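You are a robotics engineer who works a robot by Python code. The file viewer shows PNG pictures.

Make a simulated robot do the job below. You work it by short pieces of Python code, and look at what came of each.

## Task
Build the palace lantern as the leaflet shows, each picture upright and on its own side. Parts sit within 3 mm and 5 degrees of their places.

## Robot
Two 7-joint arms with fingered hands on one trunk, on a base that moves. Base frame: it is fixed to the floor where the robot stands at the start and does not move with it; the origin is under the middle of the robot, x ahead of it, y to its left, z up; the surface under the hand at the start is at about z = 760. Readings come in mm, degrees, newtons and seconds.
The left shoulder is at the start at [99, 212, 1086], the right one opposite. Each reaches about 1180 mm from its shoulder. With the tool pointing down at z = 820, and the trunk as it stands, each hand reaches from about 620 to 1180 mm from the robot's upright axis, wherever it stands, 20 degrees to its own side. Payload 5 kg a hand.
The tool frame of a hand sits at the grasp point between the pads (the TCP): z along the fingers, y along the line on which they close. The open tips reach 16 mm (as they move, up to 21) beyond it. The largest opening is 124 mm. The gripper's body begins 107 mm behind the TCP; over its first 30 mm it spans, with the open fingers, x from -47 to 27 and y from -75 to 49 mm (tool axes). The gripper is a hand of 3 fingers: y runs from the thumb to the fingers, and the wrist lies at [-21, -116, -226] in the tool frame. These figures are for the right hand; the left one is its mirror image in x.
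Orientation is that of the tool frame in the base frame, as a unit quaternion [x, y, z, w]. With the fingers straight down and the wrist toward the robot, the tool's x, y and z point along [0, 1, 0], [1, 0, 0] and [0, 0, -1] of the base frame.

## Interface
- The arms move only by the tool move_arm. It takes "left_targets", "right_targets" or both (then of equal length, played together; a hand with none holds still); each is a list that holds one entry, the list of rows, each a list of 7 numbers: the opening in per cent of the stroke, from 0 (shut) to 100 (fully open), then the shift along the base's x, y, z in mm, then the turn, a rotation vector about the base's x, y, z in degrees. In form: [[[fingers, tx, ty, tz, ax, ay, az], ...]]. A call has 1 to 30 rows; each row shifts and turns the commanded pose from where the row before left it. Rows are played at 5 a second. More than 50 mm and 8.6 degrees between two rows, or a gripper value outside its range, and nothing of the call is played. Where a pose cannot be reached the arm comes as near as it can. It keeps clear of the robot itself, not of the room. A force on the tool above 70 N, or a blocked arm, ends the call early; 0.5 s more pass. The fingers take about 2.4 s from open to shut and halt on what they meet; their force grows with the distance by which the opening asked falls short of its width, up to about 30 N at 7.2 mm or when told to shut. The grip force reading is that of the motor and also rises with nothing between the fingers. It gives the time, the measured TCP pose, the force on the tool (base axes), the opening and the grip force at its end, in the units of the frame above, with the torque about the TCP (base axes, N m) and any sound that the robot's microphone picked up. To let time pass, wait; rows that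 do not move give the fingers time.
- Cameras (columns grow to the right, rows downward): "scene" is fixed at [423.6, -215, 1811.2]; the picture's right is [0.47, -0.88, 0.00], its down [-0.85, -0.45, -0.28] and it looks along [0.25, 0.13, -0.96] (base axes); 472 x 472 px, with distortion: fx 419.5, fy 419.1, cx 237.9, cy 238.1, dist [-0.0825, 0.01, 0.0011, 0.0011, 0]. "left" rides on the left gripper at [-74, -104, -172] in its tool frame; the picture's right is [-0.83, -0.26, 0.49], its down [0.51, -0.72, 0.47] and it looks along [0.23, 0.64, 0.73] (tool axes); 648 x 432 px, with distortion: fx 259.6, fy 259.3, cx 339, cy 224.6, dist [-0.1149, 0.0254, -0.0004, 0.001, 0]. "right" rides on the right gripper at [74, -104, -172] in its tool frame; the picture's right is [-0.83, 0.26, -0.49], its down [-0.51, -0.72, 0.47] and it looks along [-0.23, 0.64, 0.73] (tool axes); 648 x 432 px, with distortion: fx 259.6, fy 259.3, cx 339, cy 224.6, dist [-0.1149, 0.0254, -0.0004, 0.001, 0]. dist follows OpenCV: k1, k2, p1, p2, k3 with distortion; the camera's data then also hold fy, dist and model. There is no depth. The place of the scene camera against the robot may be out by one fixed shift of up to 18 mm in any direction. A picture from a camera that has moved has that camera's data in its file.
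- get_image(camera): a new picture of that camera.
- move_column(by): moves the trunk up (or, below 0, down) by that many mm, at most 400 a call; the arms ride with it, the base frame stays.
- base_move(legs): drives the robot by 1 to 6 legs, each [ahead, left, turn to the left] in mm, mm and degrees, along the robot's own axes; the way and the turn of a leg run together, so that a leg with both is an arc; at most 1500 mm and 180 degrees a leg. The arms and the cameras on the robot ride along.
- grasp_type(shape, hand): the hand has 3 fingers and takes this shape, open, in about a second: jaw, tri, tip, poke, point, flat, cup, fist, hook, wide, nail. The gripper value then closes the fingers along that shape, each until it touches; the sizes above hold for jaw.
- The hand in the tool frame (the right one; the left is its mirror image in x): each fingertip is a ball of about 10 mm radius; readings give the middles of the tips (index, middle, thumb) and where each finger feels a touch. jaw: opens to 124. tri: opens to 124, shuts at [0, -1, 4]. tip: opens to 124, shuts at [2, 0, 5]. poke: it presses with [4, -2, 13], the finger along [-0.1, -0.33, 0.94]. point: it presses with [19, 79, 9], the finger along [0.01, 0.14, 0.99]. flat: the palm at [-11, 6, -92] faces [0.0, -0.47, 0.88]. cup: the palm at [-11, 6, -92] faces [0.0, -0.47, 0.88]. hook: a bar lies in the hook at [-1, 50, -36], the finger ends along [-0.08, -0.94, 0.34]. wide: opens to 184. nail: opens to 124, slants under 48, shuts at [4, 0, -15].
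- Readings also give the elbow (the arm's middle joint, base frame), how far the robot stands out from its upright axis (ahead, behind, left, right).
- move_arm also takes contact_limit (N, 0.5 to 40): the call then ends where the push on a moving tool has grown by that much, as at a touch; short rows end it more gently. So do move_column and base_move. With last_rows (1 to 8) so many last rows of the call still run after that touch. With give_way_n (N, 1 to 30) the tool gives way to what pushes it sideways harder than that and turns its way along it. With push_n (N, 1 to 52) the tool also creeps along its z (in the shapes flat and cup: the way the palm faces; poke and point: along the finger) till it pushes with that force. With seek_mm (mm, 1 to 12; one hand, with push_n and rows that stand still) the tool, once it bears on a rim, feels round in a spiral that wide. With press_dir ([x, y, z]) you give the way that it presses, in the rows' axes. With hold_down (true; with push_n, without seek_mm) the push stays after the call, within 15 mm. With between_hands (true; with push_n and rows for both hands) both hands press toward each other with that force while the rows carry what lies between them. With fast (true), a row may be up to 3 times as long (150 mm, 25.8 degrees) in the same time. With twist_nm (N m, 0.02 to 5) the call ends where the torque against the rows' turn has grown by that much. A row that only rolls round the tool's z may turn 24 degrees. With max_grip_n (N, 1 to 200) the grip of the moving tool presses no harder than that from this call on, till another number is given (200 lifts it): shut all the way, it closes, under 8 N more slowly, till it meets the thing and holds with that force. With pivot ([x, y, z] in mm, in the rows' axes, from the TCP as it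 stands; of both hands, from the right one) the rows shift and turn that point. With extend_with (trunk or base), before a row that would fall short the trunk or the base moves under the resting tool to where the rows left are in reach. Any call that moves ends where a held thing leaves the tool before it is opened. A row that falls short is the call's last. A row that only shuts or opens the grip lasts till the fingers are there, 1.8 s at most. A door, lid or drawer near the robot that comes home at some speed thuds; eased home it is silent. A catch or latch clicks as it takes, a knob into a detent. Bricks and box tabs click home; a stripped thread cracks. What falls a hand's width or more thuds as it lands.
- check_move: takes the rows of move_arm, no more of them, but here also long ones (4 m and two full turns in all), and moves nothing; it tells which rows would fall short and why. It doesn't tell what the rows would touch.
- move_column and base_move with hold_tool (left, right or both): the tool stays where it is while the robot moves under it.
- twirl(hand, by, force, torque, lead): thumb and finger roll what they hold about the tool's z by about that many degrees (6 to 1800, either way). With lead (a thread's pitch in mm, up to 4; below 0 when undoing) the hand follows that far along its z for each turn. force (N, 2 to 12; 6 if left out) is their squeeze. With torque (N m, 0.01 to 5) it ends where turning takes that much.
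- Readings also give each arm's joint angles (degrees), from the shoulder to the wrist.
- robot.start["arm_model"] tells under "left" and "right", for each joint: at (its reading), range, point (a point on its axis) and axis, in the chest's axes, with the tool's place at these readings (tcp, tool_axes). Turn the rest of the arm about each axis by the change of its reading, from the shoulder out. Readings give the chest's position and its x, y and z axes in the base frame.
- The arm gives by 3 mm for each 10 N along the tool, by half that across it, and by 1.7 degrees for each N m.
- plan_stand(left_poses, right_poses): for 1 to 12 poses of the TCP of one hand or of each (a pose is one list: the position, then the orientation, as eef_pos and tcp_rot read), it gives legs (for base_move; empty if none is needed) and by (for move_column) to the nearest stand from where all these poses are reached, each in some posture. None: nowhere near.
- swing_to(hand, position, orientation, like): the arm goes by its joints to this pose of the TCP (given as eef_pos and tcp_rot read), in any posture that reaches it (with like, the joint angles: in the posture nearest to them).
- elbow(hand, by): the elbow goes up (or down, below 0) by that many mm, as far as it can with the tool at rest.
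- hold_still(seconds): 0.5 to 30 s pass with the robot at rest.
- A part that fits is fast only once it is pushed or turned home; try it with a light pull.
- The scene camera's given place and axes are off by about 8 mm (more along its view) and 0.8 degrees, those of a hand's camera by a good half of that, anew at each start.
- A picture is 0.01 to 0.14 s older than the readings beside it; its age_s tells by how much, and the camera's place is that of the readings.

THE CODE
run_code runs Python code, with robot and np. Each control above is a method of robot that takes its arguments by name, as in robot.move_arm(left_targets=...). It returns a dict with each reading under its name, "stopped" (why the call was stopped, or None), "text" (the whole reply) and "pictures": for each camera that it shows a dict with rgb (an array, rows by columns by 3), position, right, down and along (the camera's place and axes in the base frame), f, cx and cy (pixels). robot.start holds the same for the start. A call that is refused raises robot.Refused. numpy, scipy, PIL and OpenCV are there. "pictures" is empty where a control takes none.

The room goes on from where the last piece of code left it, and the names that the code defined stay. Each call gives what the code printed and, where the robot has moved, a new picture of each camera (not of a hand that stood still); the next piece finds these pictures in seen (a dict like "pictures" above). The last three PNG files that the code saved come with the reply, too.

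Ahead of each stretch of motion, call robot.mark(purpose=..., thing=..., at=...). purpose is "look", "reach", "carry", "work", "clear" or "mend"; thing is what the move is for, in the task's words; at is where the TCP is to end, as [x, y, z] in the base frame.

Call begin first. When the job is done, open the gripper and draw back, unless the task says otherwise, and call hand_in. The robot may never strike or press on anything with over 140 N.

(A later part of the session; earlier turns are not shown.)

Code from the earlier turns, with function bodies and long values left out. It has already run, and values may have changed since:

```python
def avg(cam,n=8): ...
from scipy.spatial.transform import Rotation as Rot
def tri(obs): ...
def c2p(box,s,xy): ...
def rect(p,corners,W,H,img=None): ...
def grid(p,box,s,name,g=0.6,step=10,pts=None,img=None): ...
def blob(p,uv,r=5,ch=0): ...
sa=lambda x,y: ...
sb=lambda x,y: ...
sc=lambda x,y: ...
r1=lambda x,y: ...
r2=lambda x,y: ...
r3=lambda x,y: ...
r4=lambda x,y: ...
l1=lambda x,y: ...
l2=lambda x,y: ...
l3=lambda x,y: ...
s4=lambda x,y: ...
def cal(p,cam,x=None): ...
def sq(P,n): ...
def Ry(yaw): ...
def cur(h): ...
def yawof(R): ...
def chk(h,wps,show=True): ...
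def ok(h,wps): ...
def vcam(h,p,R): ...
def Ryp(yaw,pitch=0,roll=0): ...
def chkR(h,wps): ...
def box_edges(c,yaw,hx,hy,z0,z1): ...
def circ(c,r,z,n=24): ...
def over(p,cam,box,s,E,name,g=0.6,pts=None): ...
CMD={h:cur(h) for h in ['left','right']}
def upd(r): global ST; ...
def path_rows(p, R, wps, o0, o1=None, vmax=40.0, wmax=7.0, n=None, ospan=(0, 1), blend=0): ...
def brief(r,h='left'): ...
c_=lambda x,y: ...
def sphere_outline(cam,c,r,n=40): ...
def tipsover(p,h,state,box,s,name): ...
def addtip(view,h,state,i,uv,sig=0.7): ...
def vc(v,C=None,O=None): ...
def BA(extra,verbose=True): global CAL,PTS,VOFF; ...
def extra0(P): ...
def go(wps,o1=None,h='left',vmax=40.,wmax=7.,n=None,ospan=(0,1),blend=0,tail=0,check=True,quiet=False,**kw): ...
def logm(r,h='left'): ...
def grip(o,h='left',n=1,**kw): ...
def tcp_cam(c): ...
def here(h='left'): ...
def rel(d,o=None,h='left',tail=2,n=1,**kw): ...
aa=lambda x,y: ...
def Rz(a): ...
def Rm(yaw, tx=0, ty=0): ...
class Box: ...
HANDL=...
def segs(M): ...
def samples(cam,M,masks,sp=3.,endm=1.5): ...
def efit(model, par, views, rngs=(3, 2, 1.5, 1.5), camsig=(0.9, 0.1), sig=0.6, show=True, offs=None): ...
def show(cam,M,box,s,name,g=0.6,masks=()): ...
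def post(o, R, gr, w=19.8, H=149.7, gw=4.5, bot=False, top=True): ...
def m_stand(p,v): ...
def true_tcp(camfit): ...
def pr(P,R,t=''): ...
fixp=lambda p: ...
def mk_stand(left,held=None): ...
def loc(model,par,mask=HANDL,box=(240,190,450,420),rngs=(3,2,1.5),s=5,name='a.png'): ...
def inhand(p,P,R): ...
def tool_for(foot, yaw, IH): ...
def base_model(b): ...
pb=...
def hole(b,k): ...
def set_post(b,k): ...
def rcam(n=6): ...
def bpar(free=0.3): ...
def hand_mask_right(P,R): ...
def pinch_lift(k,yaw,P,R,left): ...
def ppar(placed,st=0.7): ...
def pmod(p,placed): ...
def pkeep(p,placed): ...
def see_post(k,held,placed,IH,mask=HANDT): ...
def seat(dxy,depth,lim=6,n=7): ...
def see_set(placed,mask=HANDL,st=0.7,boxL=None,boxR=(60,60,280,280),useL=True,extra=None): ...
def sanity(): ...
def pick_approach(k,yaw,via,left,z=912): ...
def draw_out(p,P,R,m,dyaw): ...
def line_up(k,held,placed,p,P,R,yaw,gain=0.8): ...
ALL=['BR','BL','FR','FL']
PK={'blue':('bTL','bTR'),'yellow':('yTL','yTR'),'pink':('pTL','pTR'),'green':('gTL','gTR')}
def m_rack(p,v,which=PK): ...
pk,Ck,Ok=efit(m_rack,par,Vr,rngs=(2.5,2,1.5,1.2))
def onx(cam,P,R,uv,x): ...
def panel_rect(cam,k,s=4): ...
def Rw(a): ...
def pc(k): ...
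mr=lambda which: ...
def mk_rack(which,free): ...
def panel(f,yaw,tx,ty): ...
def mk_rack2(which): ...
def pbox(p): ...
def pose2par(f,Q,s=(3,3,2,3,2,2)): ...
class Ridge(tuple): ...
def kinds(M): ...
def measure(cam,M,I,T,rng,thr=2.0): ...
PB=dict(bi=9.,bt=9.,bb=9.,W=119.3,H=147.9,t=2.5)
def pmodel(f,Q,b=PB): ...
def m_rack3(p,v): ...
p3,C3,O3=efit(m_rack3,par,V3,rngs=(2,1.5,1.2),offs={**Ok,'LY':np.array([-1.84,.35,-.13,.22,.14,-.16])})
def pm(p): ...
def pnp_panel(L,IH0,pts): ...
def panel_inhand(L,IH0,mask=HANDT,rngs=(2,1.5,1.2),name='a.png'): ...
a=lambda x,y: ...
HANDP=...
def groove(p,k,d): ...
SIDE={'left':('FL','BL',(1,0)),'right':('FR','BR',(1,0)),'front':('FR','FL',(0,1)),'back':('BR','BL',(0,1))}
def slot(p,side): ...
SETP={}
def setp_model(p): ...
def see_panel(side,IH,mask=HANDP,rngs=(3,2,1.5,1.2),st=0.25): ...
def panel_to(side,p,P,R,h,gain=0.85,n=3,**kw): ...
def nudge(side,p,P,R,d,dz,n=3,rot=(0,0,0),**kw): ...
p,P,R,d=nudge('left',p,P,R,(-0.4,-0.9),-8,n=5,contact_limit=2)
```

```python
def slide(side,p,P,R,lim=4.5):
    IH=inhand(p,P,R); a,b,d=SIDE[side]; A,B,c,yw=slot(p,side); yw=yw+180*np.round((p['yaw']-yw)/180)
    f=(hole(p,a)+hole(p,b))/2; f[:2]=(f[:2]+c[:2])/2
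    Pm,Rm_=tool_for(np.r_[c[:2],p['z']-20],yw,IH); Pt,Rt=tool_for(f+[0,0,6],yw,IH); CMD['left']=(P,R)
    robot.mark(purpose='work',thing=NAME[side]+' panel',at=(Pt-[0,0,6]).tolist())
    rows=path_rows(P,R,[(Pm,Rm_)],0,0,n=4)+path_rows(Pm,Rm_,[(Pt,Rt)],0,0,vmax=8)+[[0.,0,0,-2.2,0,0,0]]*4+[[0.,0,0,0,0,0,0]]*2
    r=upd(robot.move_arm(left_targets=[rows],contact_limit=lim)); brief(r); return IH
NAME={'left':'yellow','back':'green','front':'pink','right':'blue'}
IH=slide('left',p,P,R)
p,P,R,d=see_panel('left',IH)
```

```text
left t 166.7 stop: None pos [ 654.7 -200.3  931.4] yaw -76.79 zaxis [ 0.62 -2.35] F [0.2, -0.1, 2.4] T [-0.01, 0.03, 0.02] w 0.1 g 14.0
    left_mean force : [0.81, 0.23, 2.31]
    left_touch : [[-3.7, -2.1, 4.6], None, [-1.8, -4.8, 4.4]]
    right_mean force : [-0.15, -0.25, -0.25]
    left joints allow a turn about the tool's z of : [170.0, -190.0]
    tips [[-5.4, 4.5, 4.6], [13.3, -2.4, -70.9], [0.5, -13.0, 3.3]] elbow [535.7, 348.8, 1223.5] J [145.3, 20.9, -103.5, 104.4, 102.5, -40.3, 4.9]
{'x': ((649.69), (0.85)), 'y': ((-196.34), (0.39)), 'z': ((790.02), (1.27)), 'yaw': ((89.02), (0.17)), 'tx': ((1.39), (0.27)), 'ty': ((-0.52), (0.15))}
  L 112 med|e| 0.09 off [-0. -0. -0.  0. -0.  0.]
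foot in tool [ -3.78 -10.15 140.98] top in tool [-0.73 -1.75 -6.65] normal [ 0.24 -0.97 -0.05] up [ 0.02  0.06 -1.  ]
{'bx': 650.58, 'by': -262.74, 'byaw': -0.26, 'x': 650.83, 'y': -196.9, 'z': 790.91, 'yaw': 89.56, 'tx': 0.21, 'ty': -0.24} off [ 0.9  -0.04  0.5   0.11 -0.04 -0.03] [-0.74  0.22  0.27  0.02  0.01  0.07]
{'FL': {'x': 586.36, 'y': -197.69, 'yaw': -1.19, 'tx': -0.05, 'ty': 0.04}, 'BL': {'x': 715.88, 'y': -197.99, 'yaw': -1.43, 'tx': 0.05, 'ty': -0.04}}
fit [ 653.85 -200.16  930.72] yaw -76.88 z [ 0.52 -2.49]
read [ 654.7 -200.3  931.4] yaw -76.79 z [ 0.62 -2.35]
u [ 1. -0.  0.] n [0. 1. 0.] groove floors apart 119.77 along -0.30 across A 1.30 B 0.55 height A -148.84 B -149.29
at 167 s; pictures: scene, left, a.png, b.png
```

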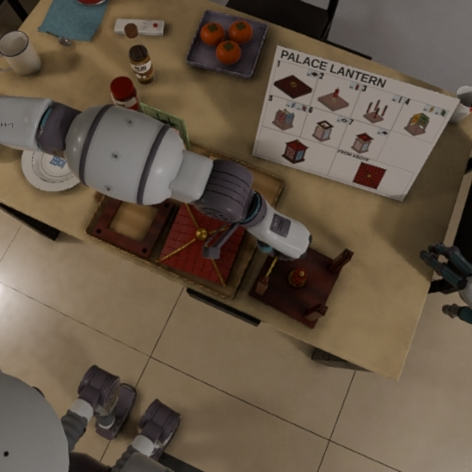

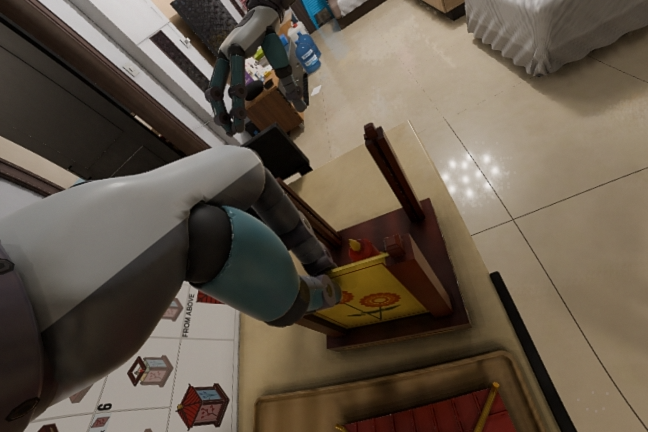

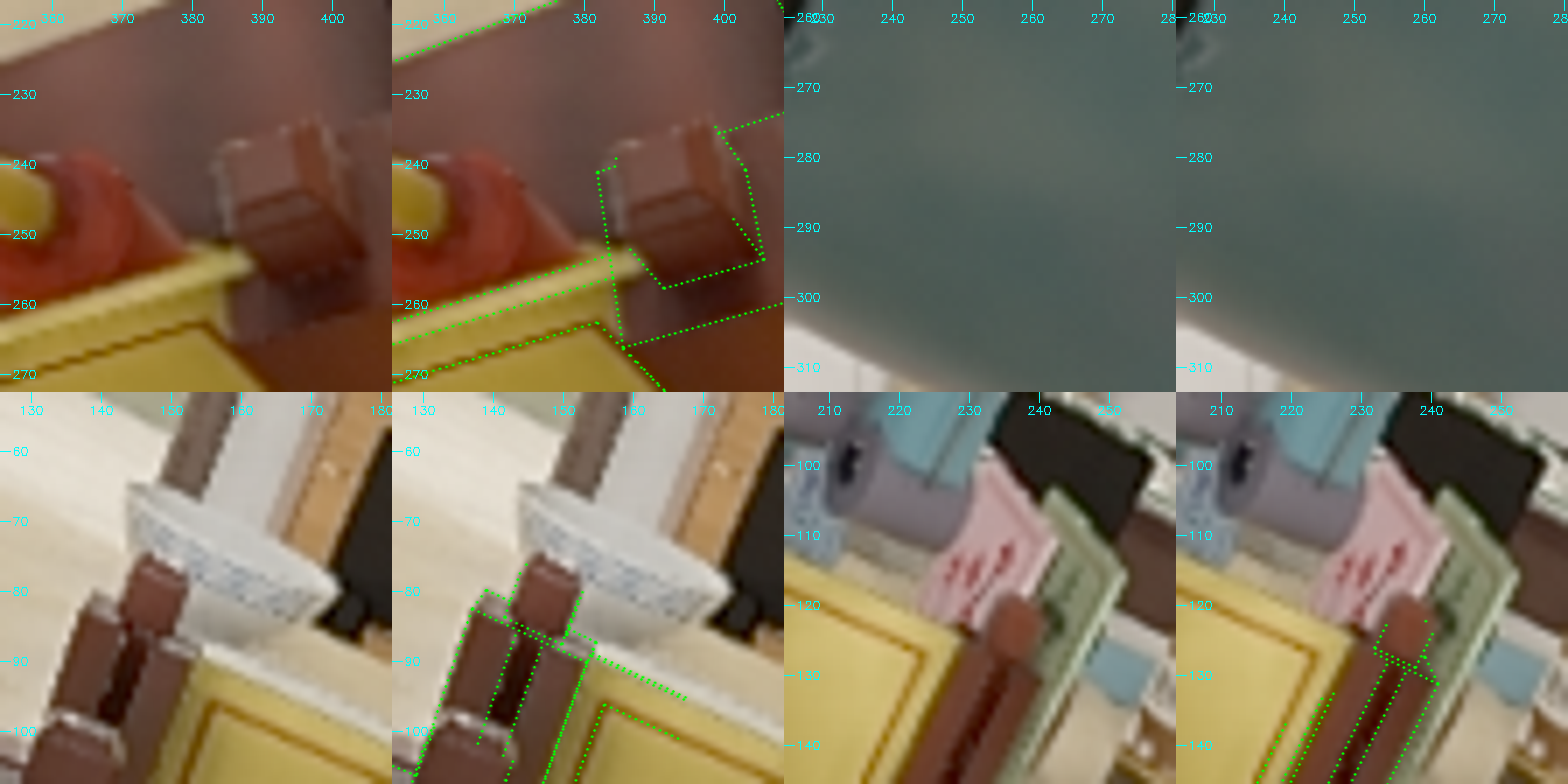

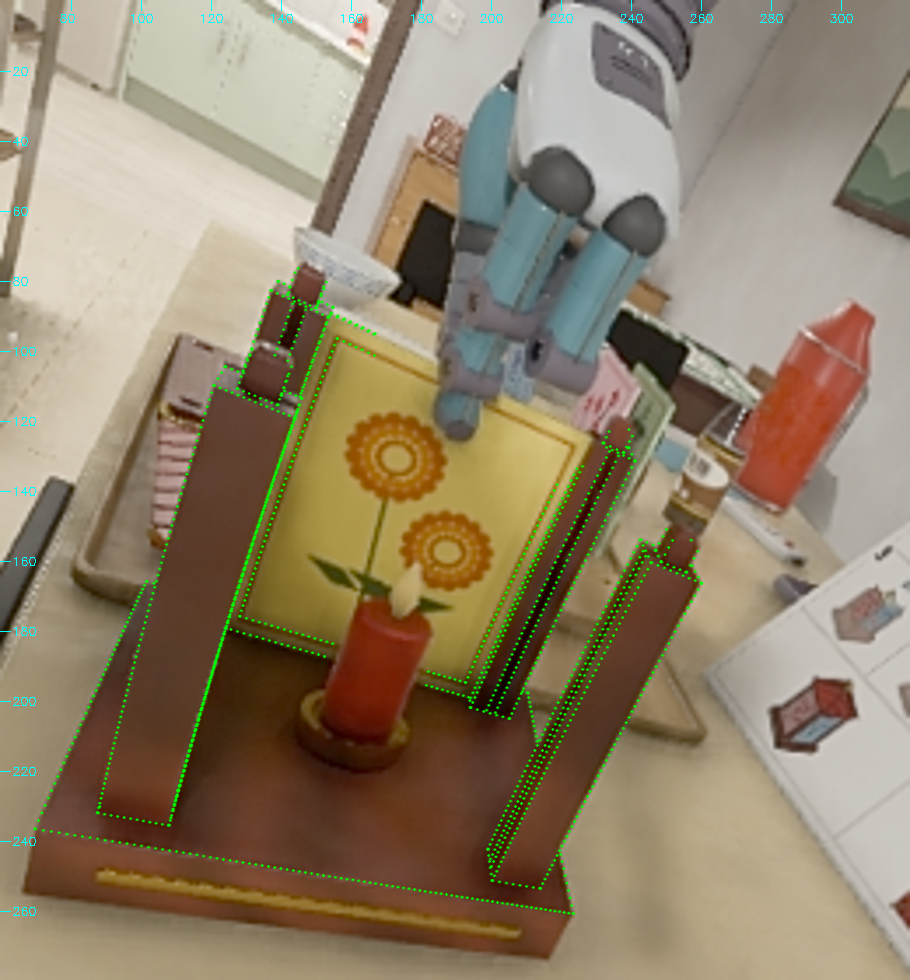

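```python
robot.mark(purpose='clear',thing='yellow panel',at=[654,-200,985])
SETP['left']=1
r=grip(14,n=2)
P_now,R_now=P,R
for nm,pk_,pl,yw in [('green',(840,203),(715,-263),12),('pink',(806,201),(586,-263),12),('blue',(738,197),(650,-328),-78)]:
    print(nm,chkR('left',[((654,-200,990),Ry(-77)),((*pk_,960),Ry(13.5)),((*pk_,907),Ry(13.5)),((*pk_,1080),Ry(13.5)),((*pl,1125),Ryp(yw,2)),((*pl,1000),Ryp(yw,2)),((*pl,928),Ryp(yw,2))])[:200])
```

```text
left t 168.6 stop: None pos [ 654.4 -200.2  929.1] yaw -76.79 zaxis [ 0.62 -2.35] F [0.0, 0.0, 0.6] T [0.03, 0.03, -0.02] w 18.5 g 0.1
    left_mean force : [0.15, 0.02, 1.11]
    right_mean force : [-0.03, -0.08, 0.01]
    left joints allow a turn about the tool's z of : [170.0, -190.0]
    tips [[-2.7, 18.5, 4.7], [13.2, -4.0, -57.9], [-0.2, -20.5, 3.6]] elbow [537.0, 348.7, 1221.8] J [145.3, 20.9, -103.6, 104.6, 102.3, -40.1, 5.1]
green every row is in reach
left fingertips at the last pose, as now bent (base frame): [[735.0, -261.0, 924.0], [707.0, -252.0, 987.0], [697.0, -267.0, 924.0]]
pink every row is in reach
left fingertips at the last pose, as now bent (base frame): [[606.0, -261.0, 924.0], [578.0, -252.0, 987.0], [568.0, -267.0, 924.0]]
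blue every row is in reach
left fingertips at the last pose, as now bent (base frame): [[653.0, -347.0, 924.0], [662.0, -320.0, 987.0], [647.0, -309.0, 924.0]]
at 169 s; pictures: scene, left
```

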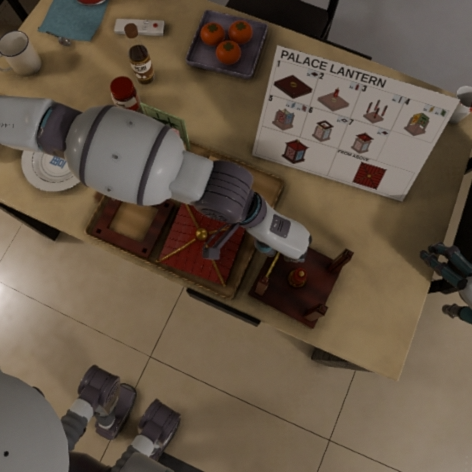

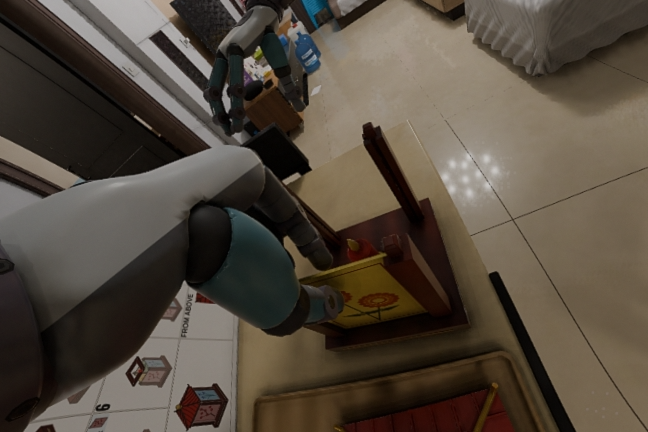

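```python
RK={k:dict(x=p3['x'+k],y=p3['y'+k],tx=0.,yaw=3.56) for k in PK}; RK['pink']['tx']=1.0; RK['blue']['tx']=-1.1
def rack_model(which):
    def m(p,v):
        M=[]
        for k in which: M+=pmodel([p['x'+k],p['y'+k],768],Rm(RK[k]['yaw'],0,0)@Rm(0,p['tx'+k],0))
        c=np.array([(pk['xblue']+pk['xgreen'])/2,(pk['yblue']+pk['ygreen'])/2,768]); M.append(Box(c,Rz(3.6),[-62,-51,0],[62,51,32],use=False))
        return M
    par={}
    for k in which: par.update({'x'+k:(RK[k]['x'],.4),'y'+k:(RK[k]['y'],.3),'tx'+k:(RK[k]['tx'],.6)})
    return m,par
def rtop(k): return np.array([RK[k]['x'],RK[k]['y'],768])+Rm(RK[k]['yaw'])@Rm(0,RK[k]['tx'])@[0,0,148.3]
def see_rack(which,k,mask=HANDL):
    m,par=rack_model(which); p,P,R,L,Cm=loc(m,par,mask=mask,box=(240,170,500,432),s=4,rngs=(3,2,1.5,1.2))
    for j in which: RK[j].update(x=p['x'+j],y=p['y'+j],tx=p['tx'+j])
    print(k,'top in tool',R.inv().apply(rtop(k)-P)); return P,R
def reach_panel(k,which,P,R,yaw=14):
    CMD['left']=(P,R); Rg=Ry(yaw); t=rtop(k)-Rg.apply([-1.8,-2.5,0])
    robot.mark(purpose='reach',thing=k+' panel',at=(t-[0,0,9]).tolist())
    go([(P+[0,0,45],R)],vmax=20,quiet=True); print(sanity())
    go([(P+[0,10,65],R),(t+[0,-15,75],Rg),(t+[0,0,50],Rg),(t+[0,0,22],Rg)],o1=10,blend=0.7,quiet=True,tail=1); print(sanity())
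    P,R=see_rack(which,k); CMD['left']=(P,Rg); t=rtop(k)-Rg.apply([-1.8,-2.5,0])
    go([(t+[0,0,15],Rg),(t-[0,0,9],Rg)],vmax=7,contact_limit=2.5,tail=1)
    return see_rack(which,k)
P,R=reach_panel('green',['blue','pink','green'],P_now+[0,0,-1.5],R_now)
```

```text
[ 0.84  1.68 -1.2 ]
[ 0.52 -1.8   0.3 ]
{'xblue': ((738.22), (0.3)), 'yblue': ((196.96), (0.21)), 'txblue': ((-1.11), (0.12)), 'xpink': ((805.58), (0.29)), 'ypink': ((201.12), (0.21)), 'txpink': ((1.11), (0.15)), 'xgreen': ((839.79), (0.34)), 'ygreen': ((203.32), (0.21)), 'txgreen': ((-0.07), (0.19))}
  L 302 med|e| 0.18 off [-0.71  0.06  0.78  0.03 -0.06  0.  ]
fit [842.91 204.78 938.62] yaw 14.31 z [-0.01  0.33]
cam [842.38 203.68 938.7 ] yaw 14.29 z [-0.05  0.28]
read [842.3 204.  938.5] yaw 14.22 z [-0.04  0.32]
green top in tool [-0.74 -3.58 22.31]
left t 175.8 stop: None pos [843.7 205.2 908.7] yaw 14.29 zaxis [-0.06  0.48] F [0.4, 0.0, -0.8] T [-0.01, 0.01, -0.01] w 11.6 g 0.1
    left joints allow a turn about the tool's z of : [210.0, -120.0]
    tips [[-3.2, 16.3, 6.7], [14.1, -4.4, -56.5], [-0.9, -17.1, 4.2]] elbow [438.3, 530.4, 1195.6] J [147.2, 45.6, -111.2, 103.3, 66.1, -70.1, 77.7]
    cmd [841.61 205.66 907.3 ] mount [ -72.34 -104.37 -171.52]
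{'xblue': ((738.4), (0.29)), 'yblue': ((196.91), (0.26)), 'txblue': ((-1.03), (0.14)), 'xpink': ((805.41), (0.28)), 'ypink': ((201.09), (0.22)), 'txpink': ((0.74), (0.15)), 'xgreen': ((839.79), (0.33)), 'ygreen': ((203.34), (0.21)), 'txgreen': ((0.03), (0.19))}
  L 289 med|e| 0.16 off [-0.95 -0.1  -0.38  0.01 -0.03  0.04]
fit [843.14 205.57 908.38] yaw 14.35 z [-0.07  0.4 ]
cam [843.2  204.83 907.51] yaw 14.37 z [-0.07  0.36]
read [843.7 205.2 908.7] yaw 14.29 z [-0.06  0.48]
green top in tool [-1.28 -3.71 -7.93]
at 176 s; pictures: scene, left, a.png
```

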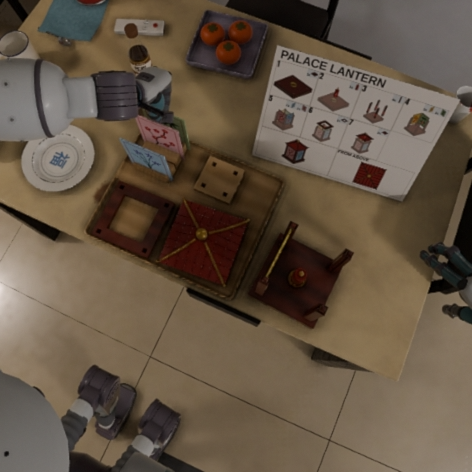

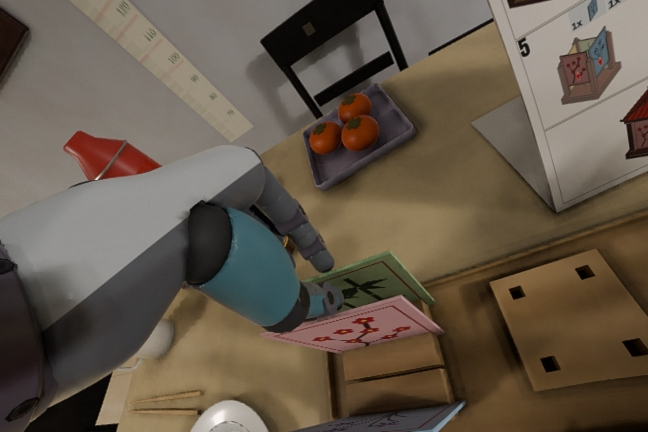

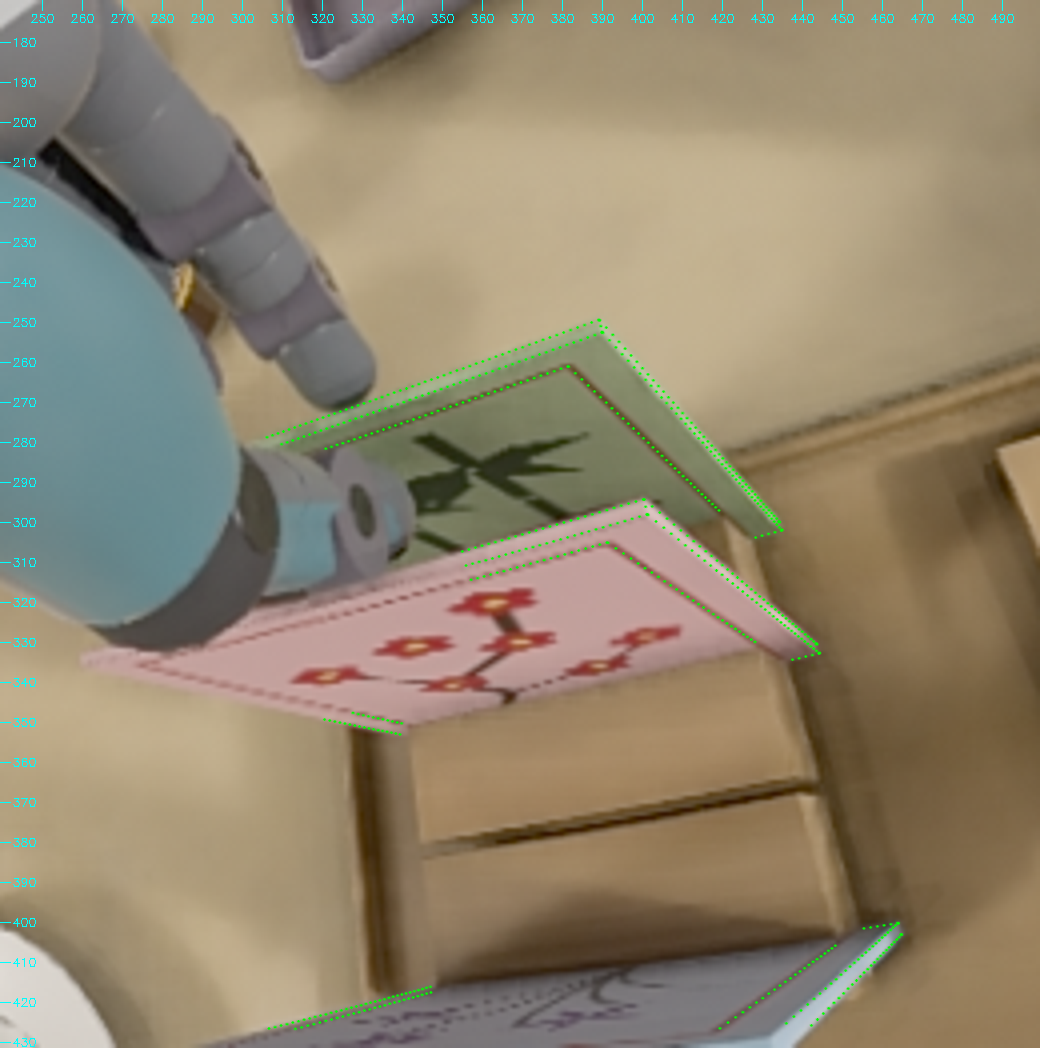

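```python
def take_panel(k,P,R,dest):
    r=grip(0,n=2,max_grip_n=14)
    robot.mark(purpose='carry',thing=k+' panel',at=dest)
    IH=inhand(dict(x=RK[k]['x'],y=RK[k]['y'],z=768,yaw=3.56,tx=0,ty=0),P,R); CMD['left']=(P,R)
    R2=Rot.from_euler('z',1.0,degrees=True)*R
    r=go([(P+[0,0,42],R2)],vmax=7,contact_limit=4); assert r['stopped'] is None
    r=go([(P+[0,0,172],R2)],vmax=25,tail=1,quiet=True)
    return IH
IH0=take_panel('green',P,R,[715.7,-263,930])
L=avg('left',6); IH=panel_inhand(L,IH0,HANDP,rngs=(4,3,2,1.5,1.2))
```

```text
left t 177.6 stop: None pos [843.8 205.2 908.4] yaw 14.29 zaxis [-0.04  0.32] F [0.1, -0.3, 0.4] T [-0.03, -0.03, -0.03] w 0.0 g 14.0
    left_mean force : [0.05, 0.0, 0.21]
    left_touch : [[-2.6, 0.0, 5.0], None, [-1.6, -3.0, 3.7]]
    right_mean force : [-0.03, -0.11, 0.2]
    left joints allow a turn about the tool's z of : [210.0, -120.0]
    tips [[-3.9, 6.9, 5.4], [12.7, -4.0, -67.2], [-0.6, -11.4, 3.3]] elbow [440.7, 528.9, 1195.8] J [147.1, 45.6, -111.2, 103.3, 66.0, -70.1, 77.8]
left t 179.7 stop: None pos [842.4 204.8 949.7] yaw 15.27 zaxis [0.03 0.41] F [-0.6, 0.3, -0.3] T [0.05, -0.02, 0.01] w 0.0 g 14.2
    left_touch : [[-1.7, 0.4, 5.0], None, [-2.1, -3.5, 4.5]]
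    left joints allow a turn about the tool's z of : [210.0, -130.0]
    tips [[-3.9, 6.9, 5.4], [12.5, -2.6, -70.5], [-0.6, -11.4, 3.3]] elbow [436.3, 527.5, 1208.4] J [149.0, 45.4, -108.9, 102.5, 68.7, -73.3, 76.2]
    cmd [843.14 205.57 950.38] mount [ -73.87 -102.5  -172.15]
{'x': ((836.32), (0.27)), 'y': ((205.31), (0.35)), 'z': ((935.54), (1.01)), 'yaw': ((4.42), (0.21)), 'tx': ((2.13), (0.12)), 'ty': ((-1.13), (0.13))}
  L 158 med|e| 0.34 off [-0. -0. -0.  0. -0. -0.]
foot in tool [  0.76  -7.51 141.56] top in tool [-2.6  -2.92 -6.23] normal [-0.19  0.98  0.03] up [-0.02  0.03 -1.  ]
at 182 s; pictures: scene, left, a.png
```

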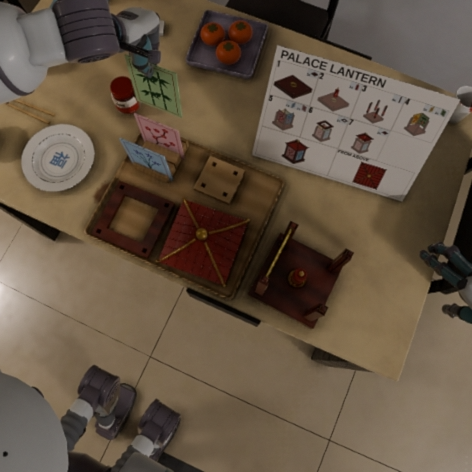

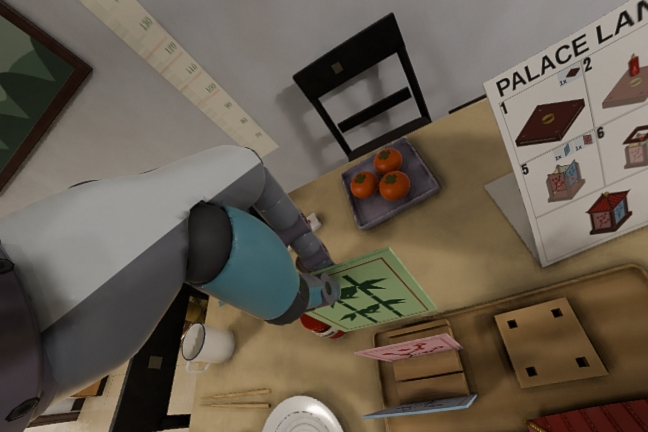

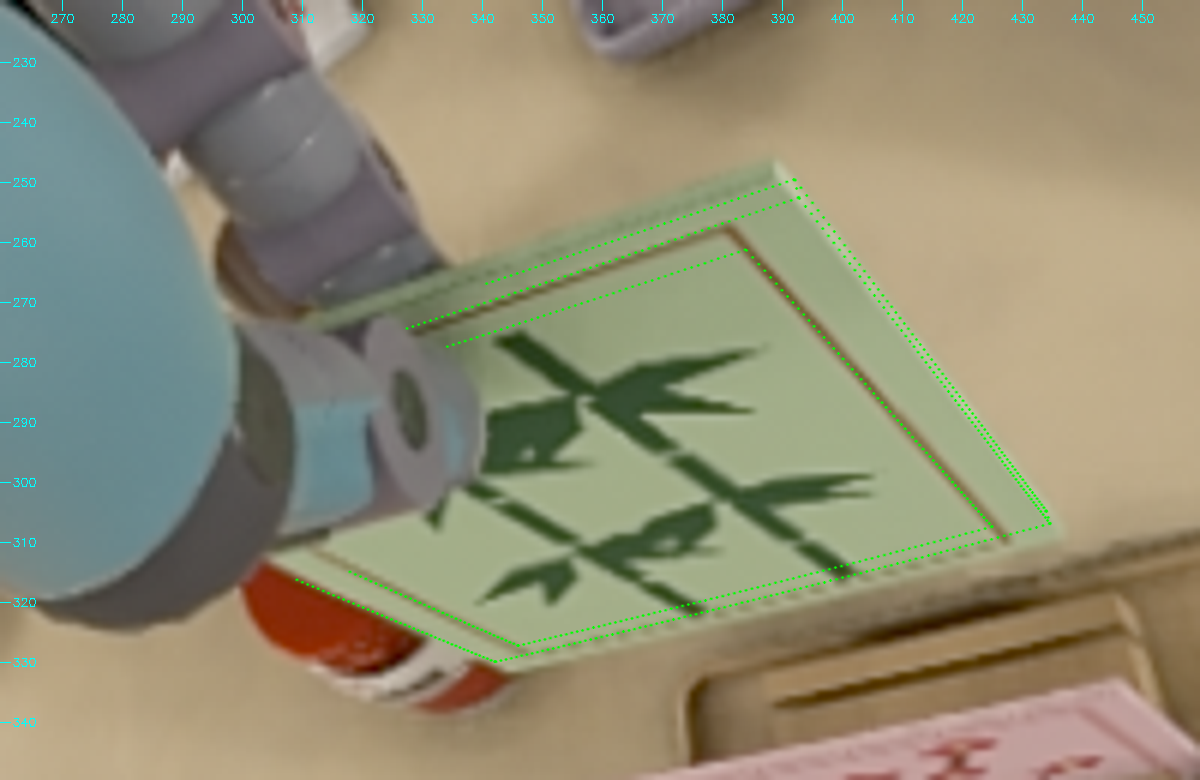

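```python
def pts_panel(sx,sy,tn,btn,bbn,bn,bf):
    # thumb-side face sx, camera-side end sy
    x=sx*1.26; W=PB['W']/2; H=PB['H']; a=lambda xy:c2p((260,220),6,xy)
    return [((x,sy*W,H),a(tn)),((x,sy*(W-PB['bi']),H-PB['bt']),a(btn)),((x,sy*(W-PB['bi']),PB['bb']),a(bbn)),((x,sy*W,0),a(bn)),((x,-sy*W,0),a(bf))]
IH1=pnp_panel(L,IH0,pts_panel(-1,-1,(777,177),(730,225),(1005,537),(1066,536),(505,675)))
IH=panel_inhand(L,IH1,HANDP,rngs=(1.5,1.2,1.2),name='c.png')
pp={**pb,**{k:v[0] for k,v in ppar(ALL).items()}}
A_,B_,c_s,yw=slot(pp,'back'); Pt,Rt=tool_for(c_s+[0,0,22],yw,IH); pr(Pt,Rt)
```

```text
pnp [ 0.5 -1.1 -0.4  1.2 -0.   0.1 -0.4 -0.1  0.4 -0.2 -1.3 -0.1  0.1 -0.1  1.1  0.1]
{'x': ((832.77), (0.18)), 'y': ((202.36), (0.26)), 'z': ((937.1), (0.74)), 'yaw': ((3.62), (0.14)), 'tx': ((4.7), (0.09)), 'ty': ((0.53), (0.1))}
  L 203 med|e| 0.12 off [ 0.  0.  0. -0.  0. -0.]
foot in tool [ -1.13 -11.72 139.98] top in tool [-2.12  0.41 -7.42] normal [-0.2   0.98  0.08] up [-0.01  0.08 -1.  ]
 [ 715.6  -260.97 1102.43] yaw 11.78 z [4.68 0.58]
at 182 s; pictures: c.png
```

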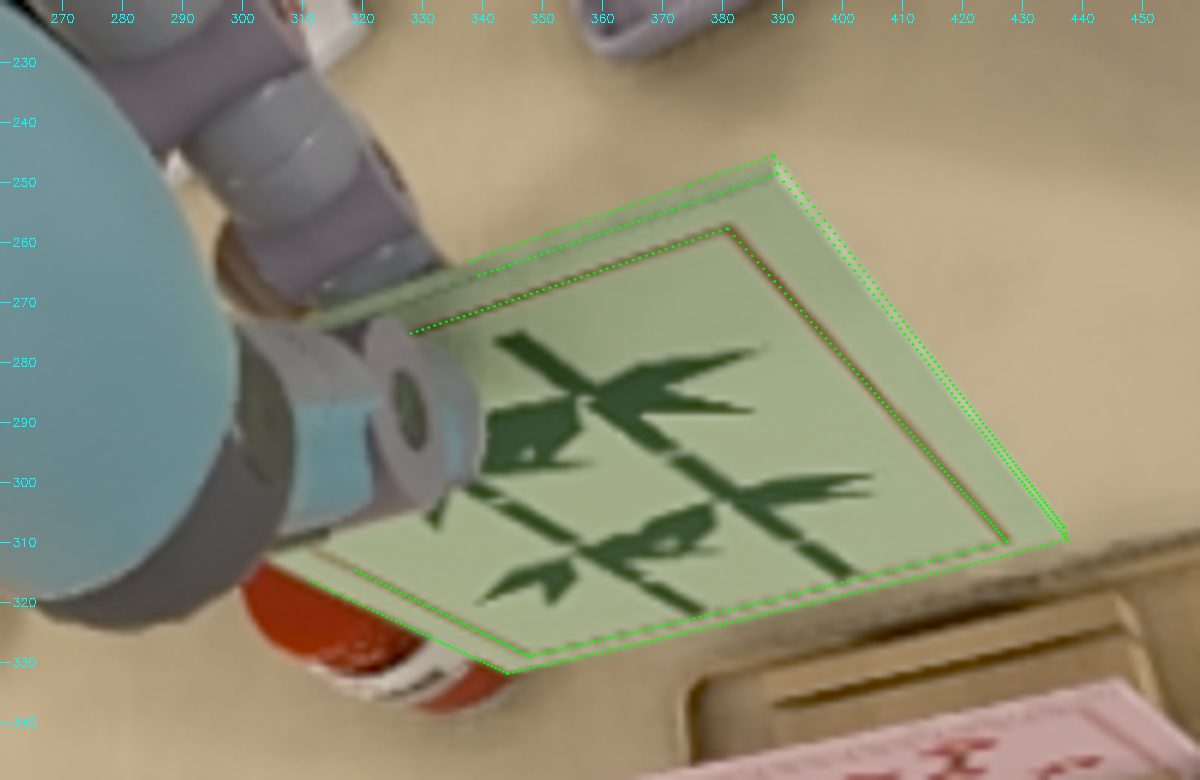

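```python
print(chkR('left',[(Pt,Rt),(Pt-[0,0,90],Rt),(Pt-[0,0,176],Rt)]))
Pn=(tcp_cam(L)[0]+cur('left')[0])/2; CMD['left']=(Pn,CMD['left'][1])
r=go([((815,90,1118),Ry(14)),(Pt+[5,25,22],Rt),(Pt,Rt)],blend=0.7,vmax=35,wmax=6,tail=2); print(sanity())
p,P,R,d=see_panel('back',IH)
```

```text
every row is in reach
left fingertips at the last pose, as now bent (base frame): [[721.0, -264.0, 925.0], [702.0, -250.0, 1000.0], [704.0, -264.0, 925.0]]
left t 185.2 stop: None pos [ 714.4 -261.5 1104.3] yaw 11.72 zaxis [4.83 0.49] F [-0.5, 0.5, -0.9] T [-0.01, -0.04, 0.01] w 0.0 g 14.6
    left_mean force : [-0.12, -0.28, -0.68]
    left_touch : [[-2.2, 0.3, 5.2], None, [-2.7, -2.3, 4.7]]
    right_mean force : [-0.04, -0.11, 0.2]
    left joints allow a turn about the tool's z of : [180.0, -80.0]
    tips [[-3.9, 6.9, 5.4], [12.5, -2.6, -70.5], [0.2, -9.8, 3.4]] elbow [525.8, 174.4, 1299.5] J [153.5, -0.4, -91.0, 87.0, 75.7, -95.8, 96.7]
    cmd [ 715.6  -260.97 1102.43] mount [ -73.47 -102.17 -171.8 ]
[-0.12 -1.03  1.56]
{'x': ((714.43), (0.26)), 'y': ((-264.9), (0.27)), 'z': ((962.72), (0.71)), 'yaw': ((0.42), (0.15)), 'tx': ((1.19), (0.09)), 'ty': ((0.34), (0.1))}
  L 210 med|e| 0.19 off [-0. -0. -0.  0. -0. -0.]
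foot in tool [ -0.68 -14.35 140.26] top in tool [-1.75  1.2  -6.82] normal [-0.19  0.98  0.1 ] up [-0.01  0.11 -0.99]
{'bx': 650.74, 'by': -262.81, 'byaw': -0.33, 'x': 712.49, 'y': -265.04, 'z': 962.05, 'yaw': 0.27, 'tx': 0.95, 'ty': 0.29} off [ 1.49  2.61  0.87  0.01 -0.15 -0.07] [-0.62 -0.38  0.97 -0.12 -0.05  0.  ]
{'BR': {'x': 715.57, 'y': -328.14, 'yaw': -0.35, 'tx': 0.08, 'ty': -0.05}, 'BL': {'x': 715.88, 'y': -198.3, 'yaw': -1.0, 'tx': -0.0, 'ty': -0.18}}
fit [ 715.06 -262.15 1101.21] yaw 11.73 z [4.88 0.54]
read [ 714.4 -261.5 1104.3] yaw 11.72 z [4.83 0.49]
u [-0.  1. -0.] n [-1. -0.  0.] groove floors apart 119.49 along -1.53 across A 3.06 B 3.54 height A 22.36 B 21.81
at 185 s; pictures: scene, left, a.png, b.png
```

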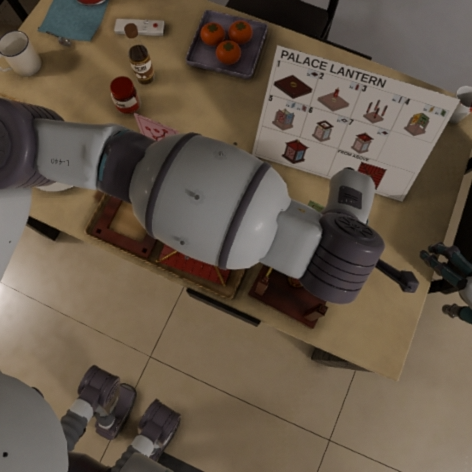

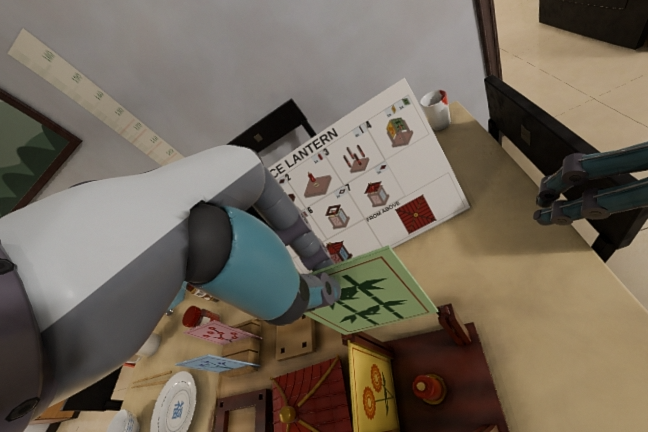

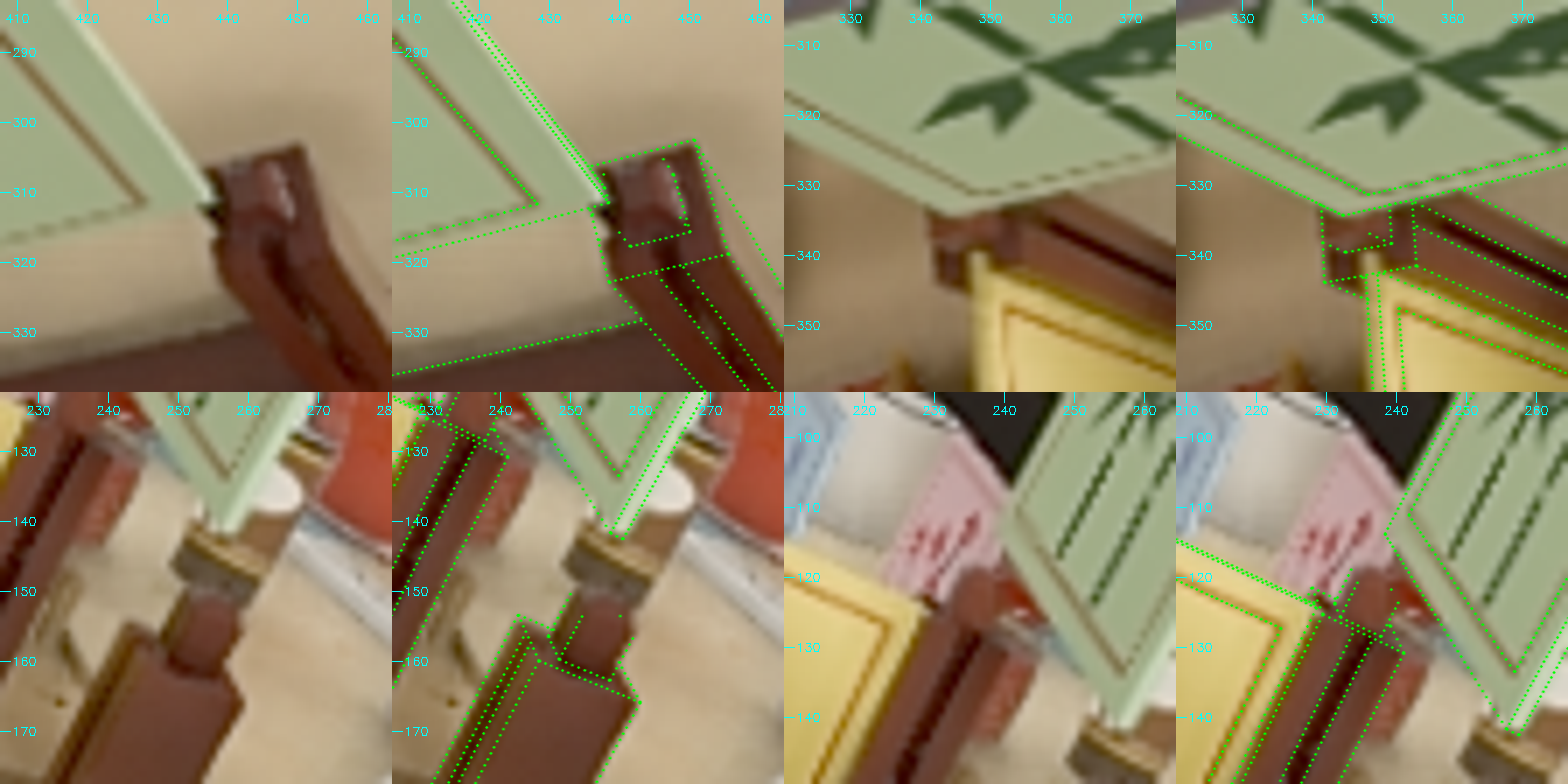

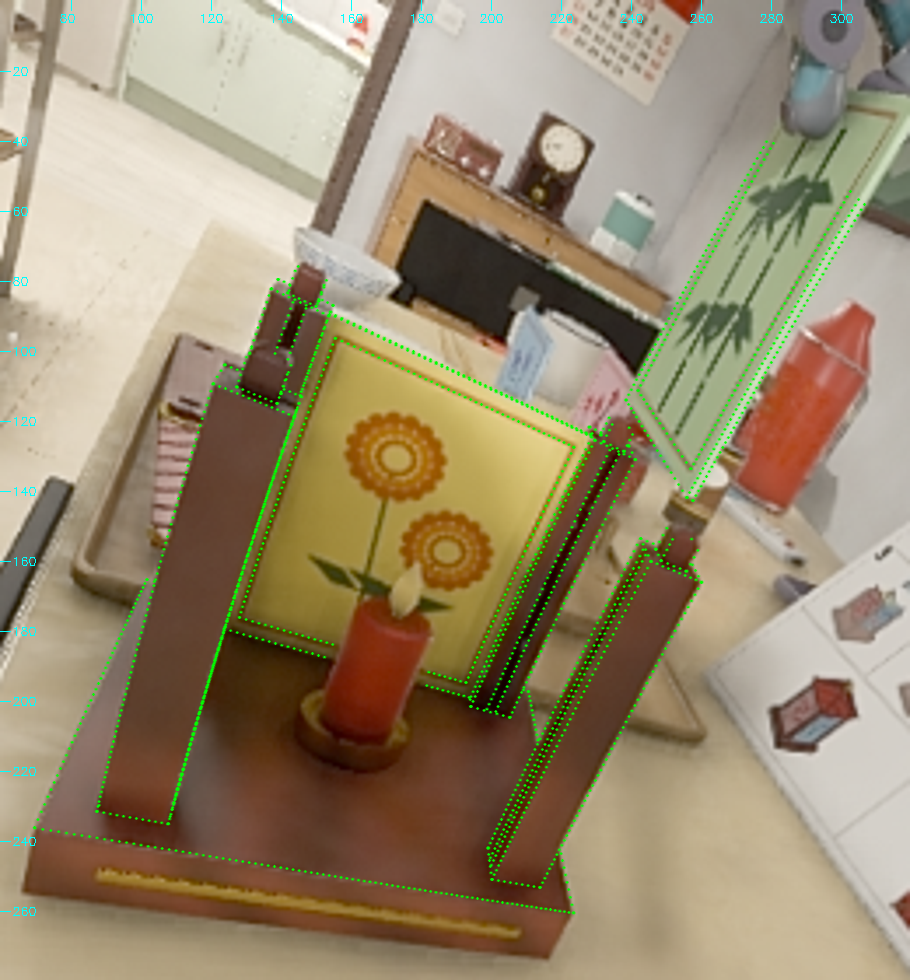

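```python
import inspect
robot.mark(purpose='carry',thing='green panel',at=[715.5,-262,930.7])
p,P,R,d=panel_to('back',p,P,R,14)
```

```text
move [ 0.84  0.71 -8.05] [ 0.24 -0.81 -0.19]
stop None [0.7, 0.3, -0.2] None
{'x': ((715.81), (0.26)), 'y': ((-262.92), (0.27)), 'z': ((956.72), (0.7)), 'yaw': ((0.42), (0.15)), 'tx': ((0.75), (0.09)), 'ty': ((0.16), (0.1))}
  L 210 med|e| 0.18 off [-0. -0. -0.  0. -0.  0.]
foot in tool [ -0.82 -14.48 139.89] top in tool [-1.82  1.01 -7.2 ] normal [-0.19  0.98  0.1 ] up [-0.01  0.1  -0.99]
{'bx': 650.74, 'by': -262.81, 'byaw': -0.31, 'x': 714.41, 'y': -263.39, 'z': 955.6, 'yaw': 0.22, 'tx': 0.52, 'ty': 0.19} off [ 1.71  2.39  1.21  0.04 -0.1  -0.05] [-0.62 -0.18  0.91 -0.09 -0.03  0.  ]
{'BR': {'x': 715.65, 'y': -328.1, 'yaw': -0.41, 'tx': 0.0, 'ty': -0.11}, 'BL': {'x': 715.84, 'y': -198.51, 'yaw': -1.06, 'tx': -0.03, 'ty': -0.23}}
fit [ 716.04 -260.79 1094.59] yaw 11.72 z [5.29 0.72]
read [ 715.6 -259.8 1097.5] yaw 11.64 z [5.14 0.69]
u [-0.  1. -0.] n [-1. -0.  0.] groove floors apart 119.29 along 0.35 across A 1.06 B 1.44 height A 15.81 B 15.47
at 186 s; pictures: scene, left, a.png, b.png
```

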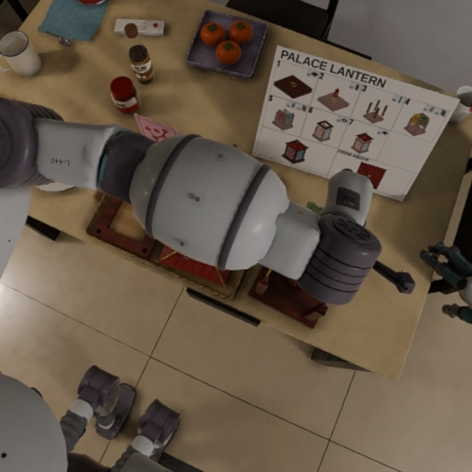

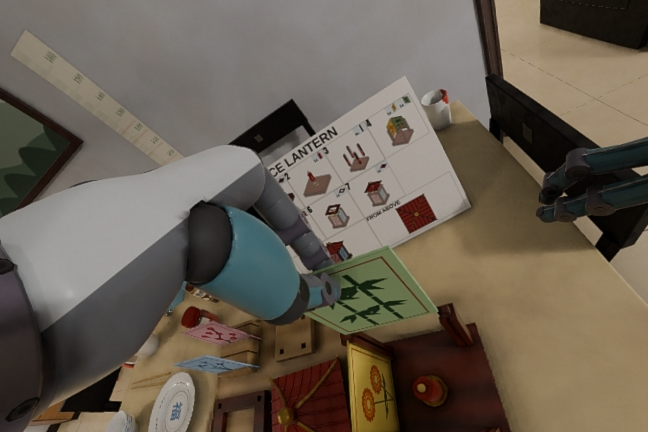

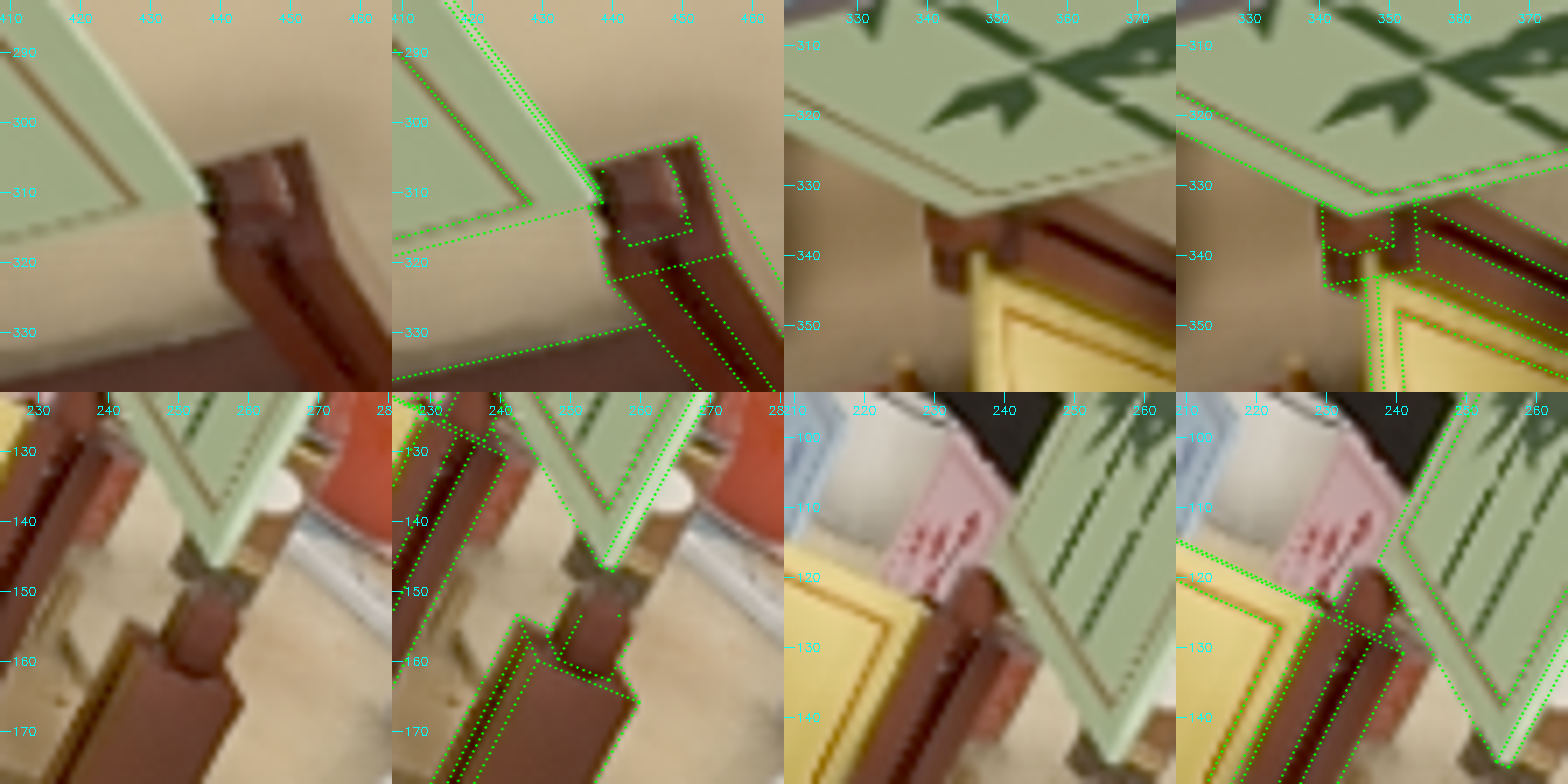

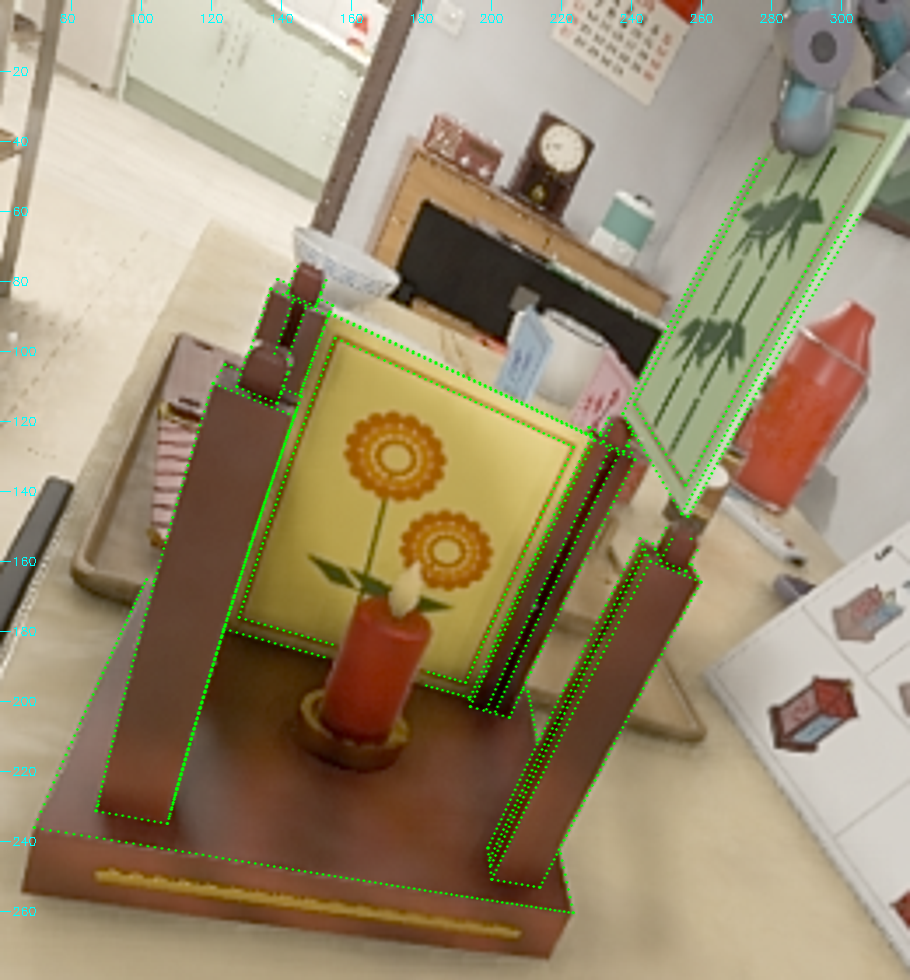

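```python
p,P,R,d=nudge('back',p,P,R,(1.2,-0.2),-11,contact_limit=2.5)
```

```text
stop None [0.0, 0.0, -0.2] None
{'x': ((716.14), (0.26)), 'y': ((-263.43), (0.27)), 'z': ((944.2), (0.7)), 'yaw': ((0.51), (0.15)), 'tx': ((0.74), (0.09)), 'ty': ((0.22), (0.1))}
  L 209 med|e| 0.19 off [-0. -0. -0.  0. -0.  0.]
foot in tool [ -0.81 -14.54 139.84] top in tool [-1.86  1.   -7.24] normal [-0.19  0.98  0.1 ] up [-0.01  0.11 -0.99]
{'bx': 650.71, 'by': -262.92, 'byaw': -0.3, 'x': 714.66, 'y': -263.39, 'z': 943.2, 'yaw': 0.29, 'tx': 0.51, 'ty': 0.16} off [ 1.39  2.62  0.95  0.07 -0.11  0.  ] [-0.41 -0.39  0.89 -0.12 -0.07 -0.01]
{'BR': {'x': 715.66, 'y': -328.08, 'yaw': -0.34, 'tx': 0.03, 'ty': -0.09}, 'BL': {'x': 715.76, 'y': -198.56, 'yaw': -0.92, 'tx': -0.01, 'ty': -0.19}}
fit [ 716.16 -260.81 1082.35] yaw 11.78 z [5.34 0.7 ]
read [ 716.7 -260.7 1084.6] yaw 11.64 z [5.3 0.7]
u [-0.  1. -0.] n [-1. -0.  0.] groove floors apart 119.25 along 0.30 across A 0.83 B 1.24 height A 3.38 B 3.08
at 188 s; pictures: scene, left, a.png, b.png
```

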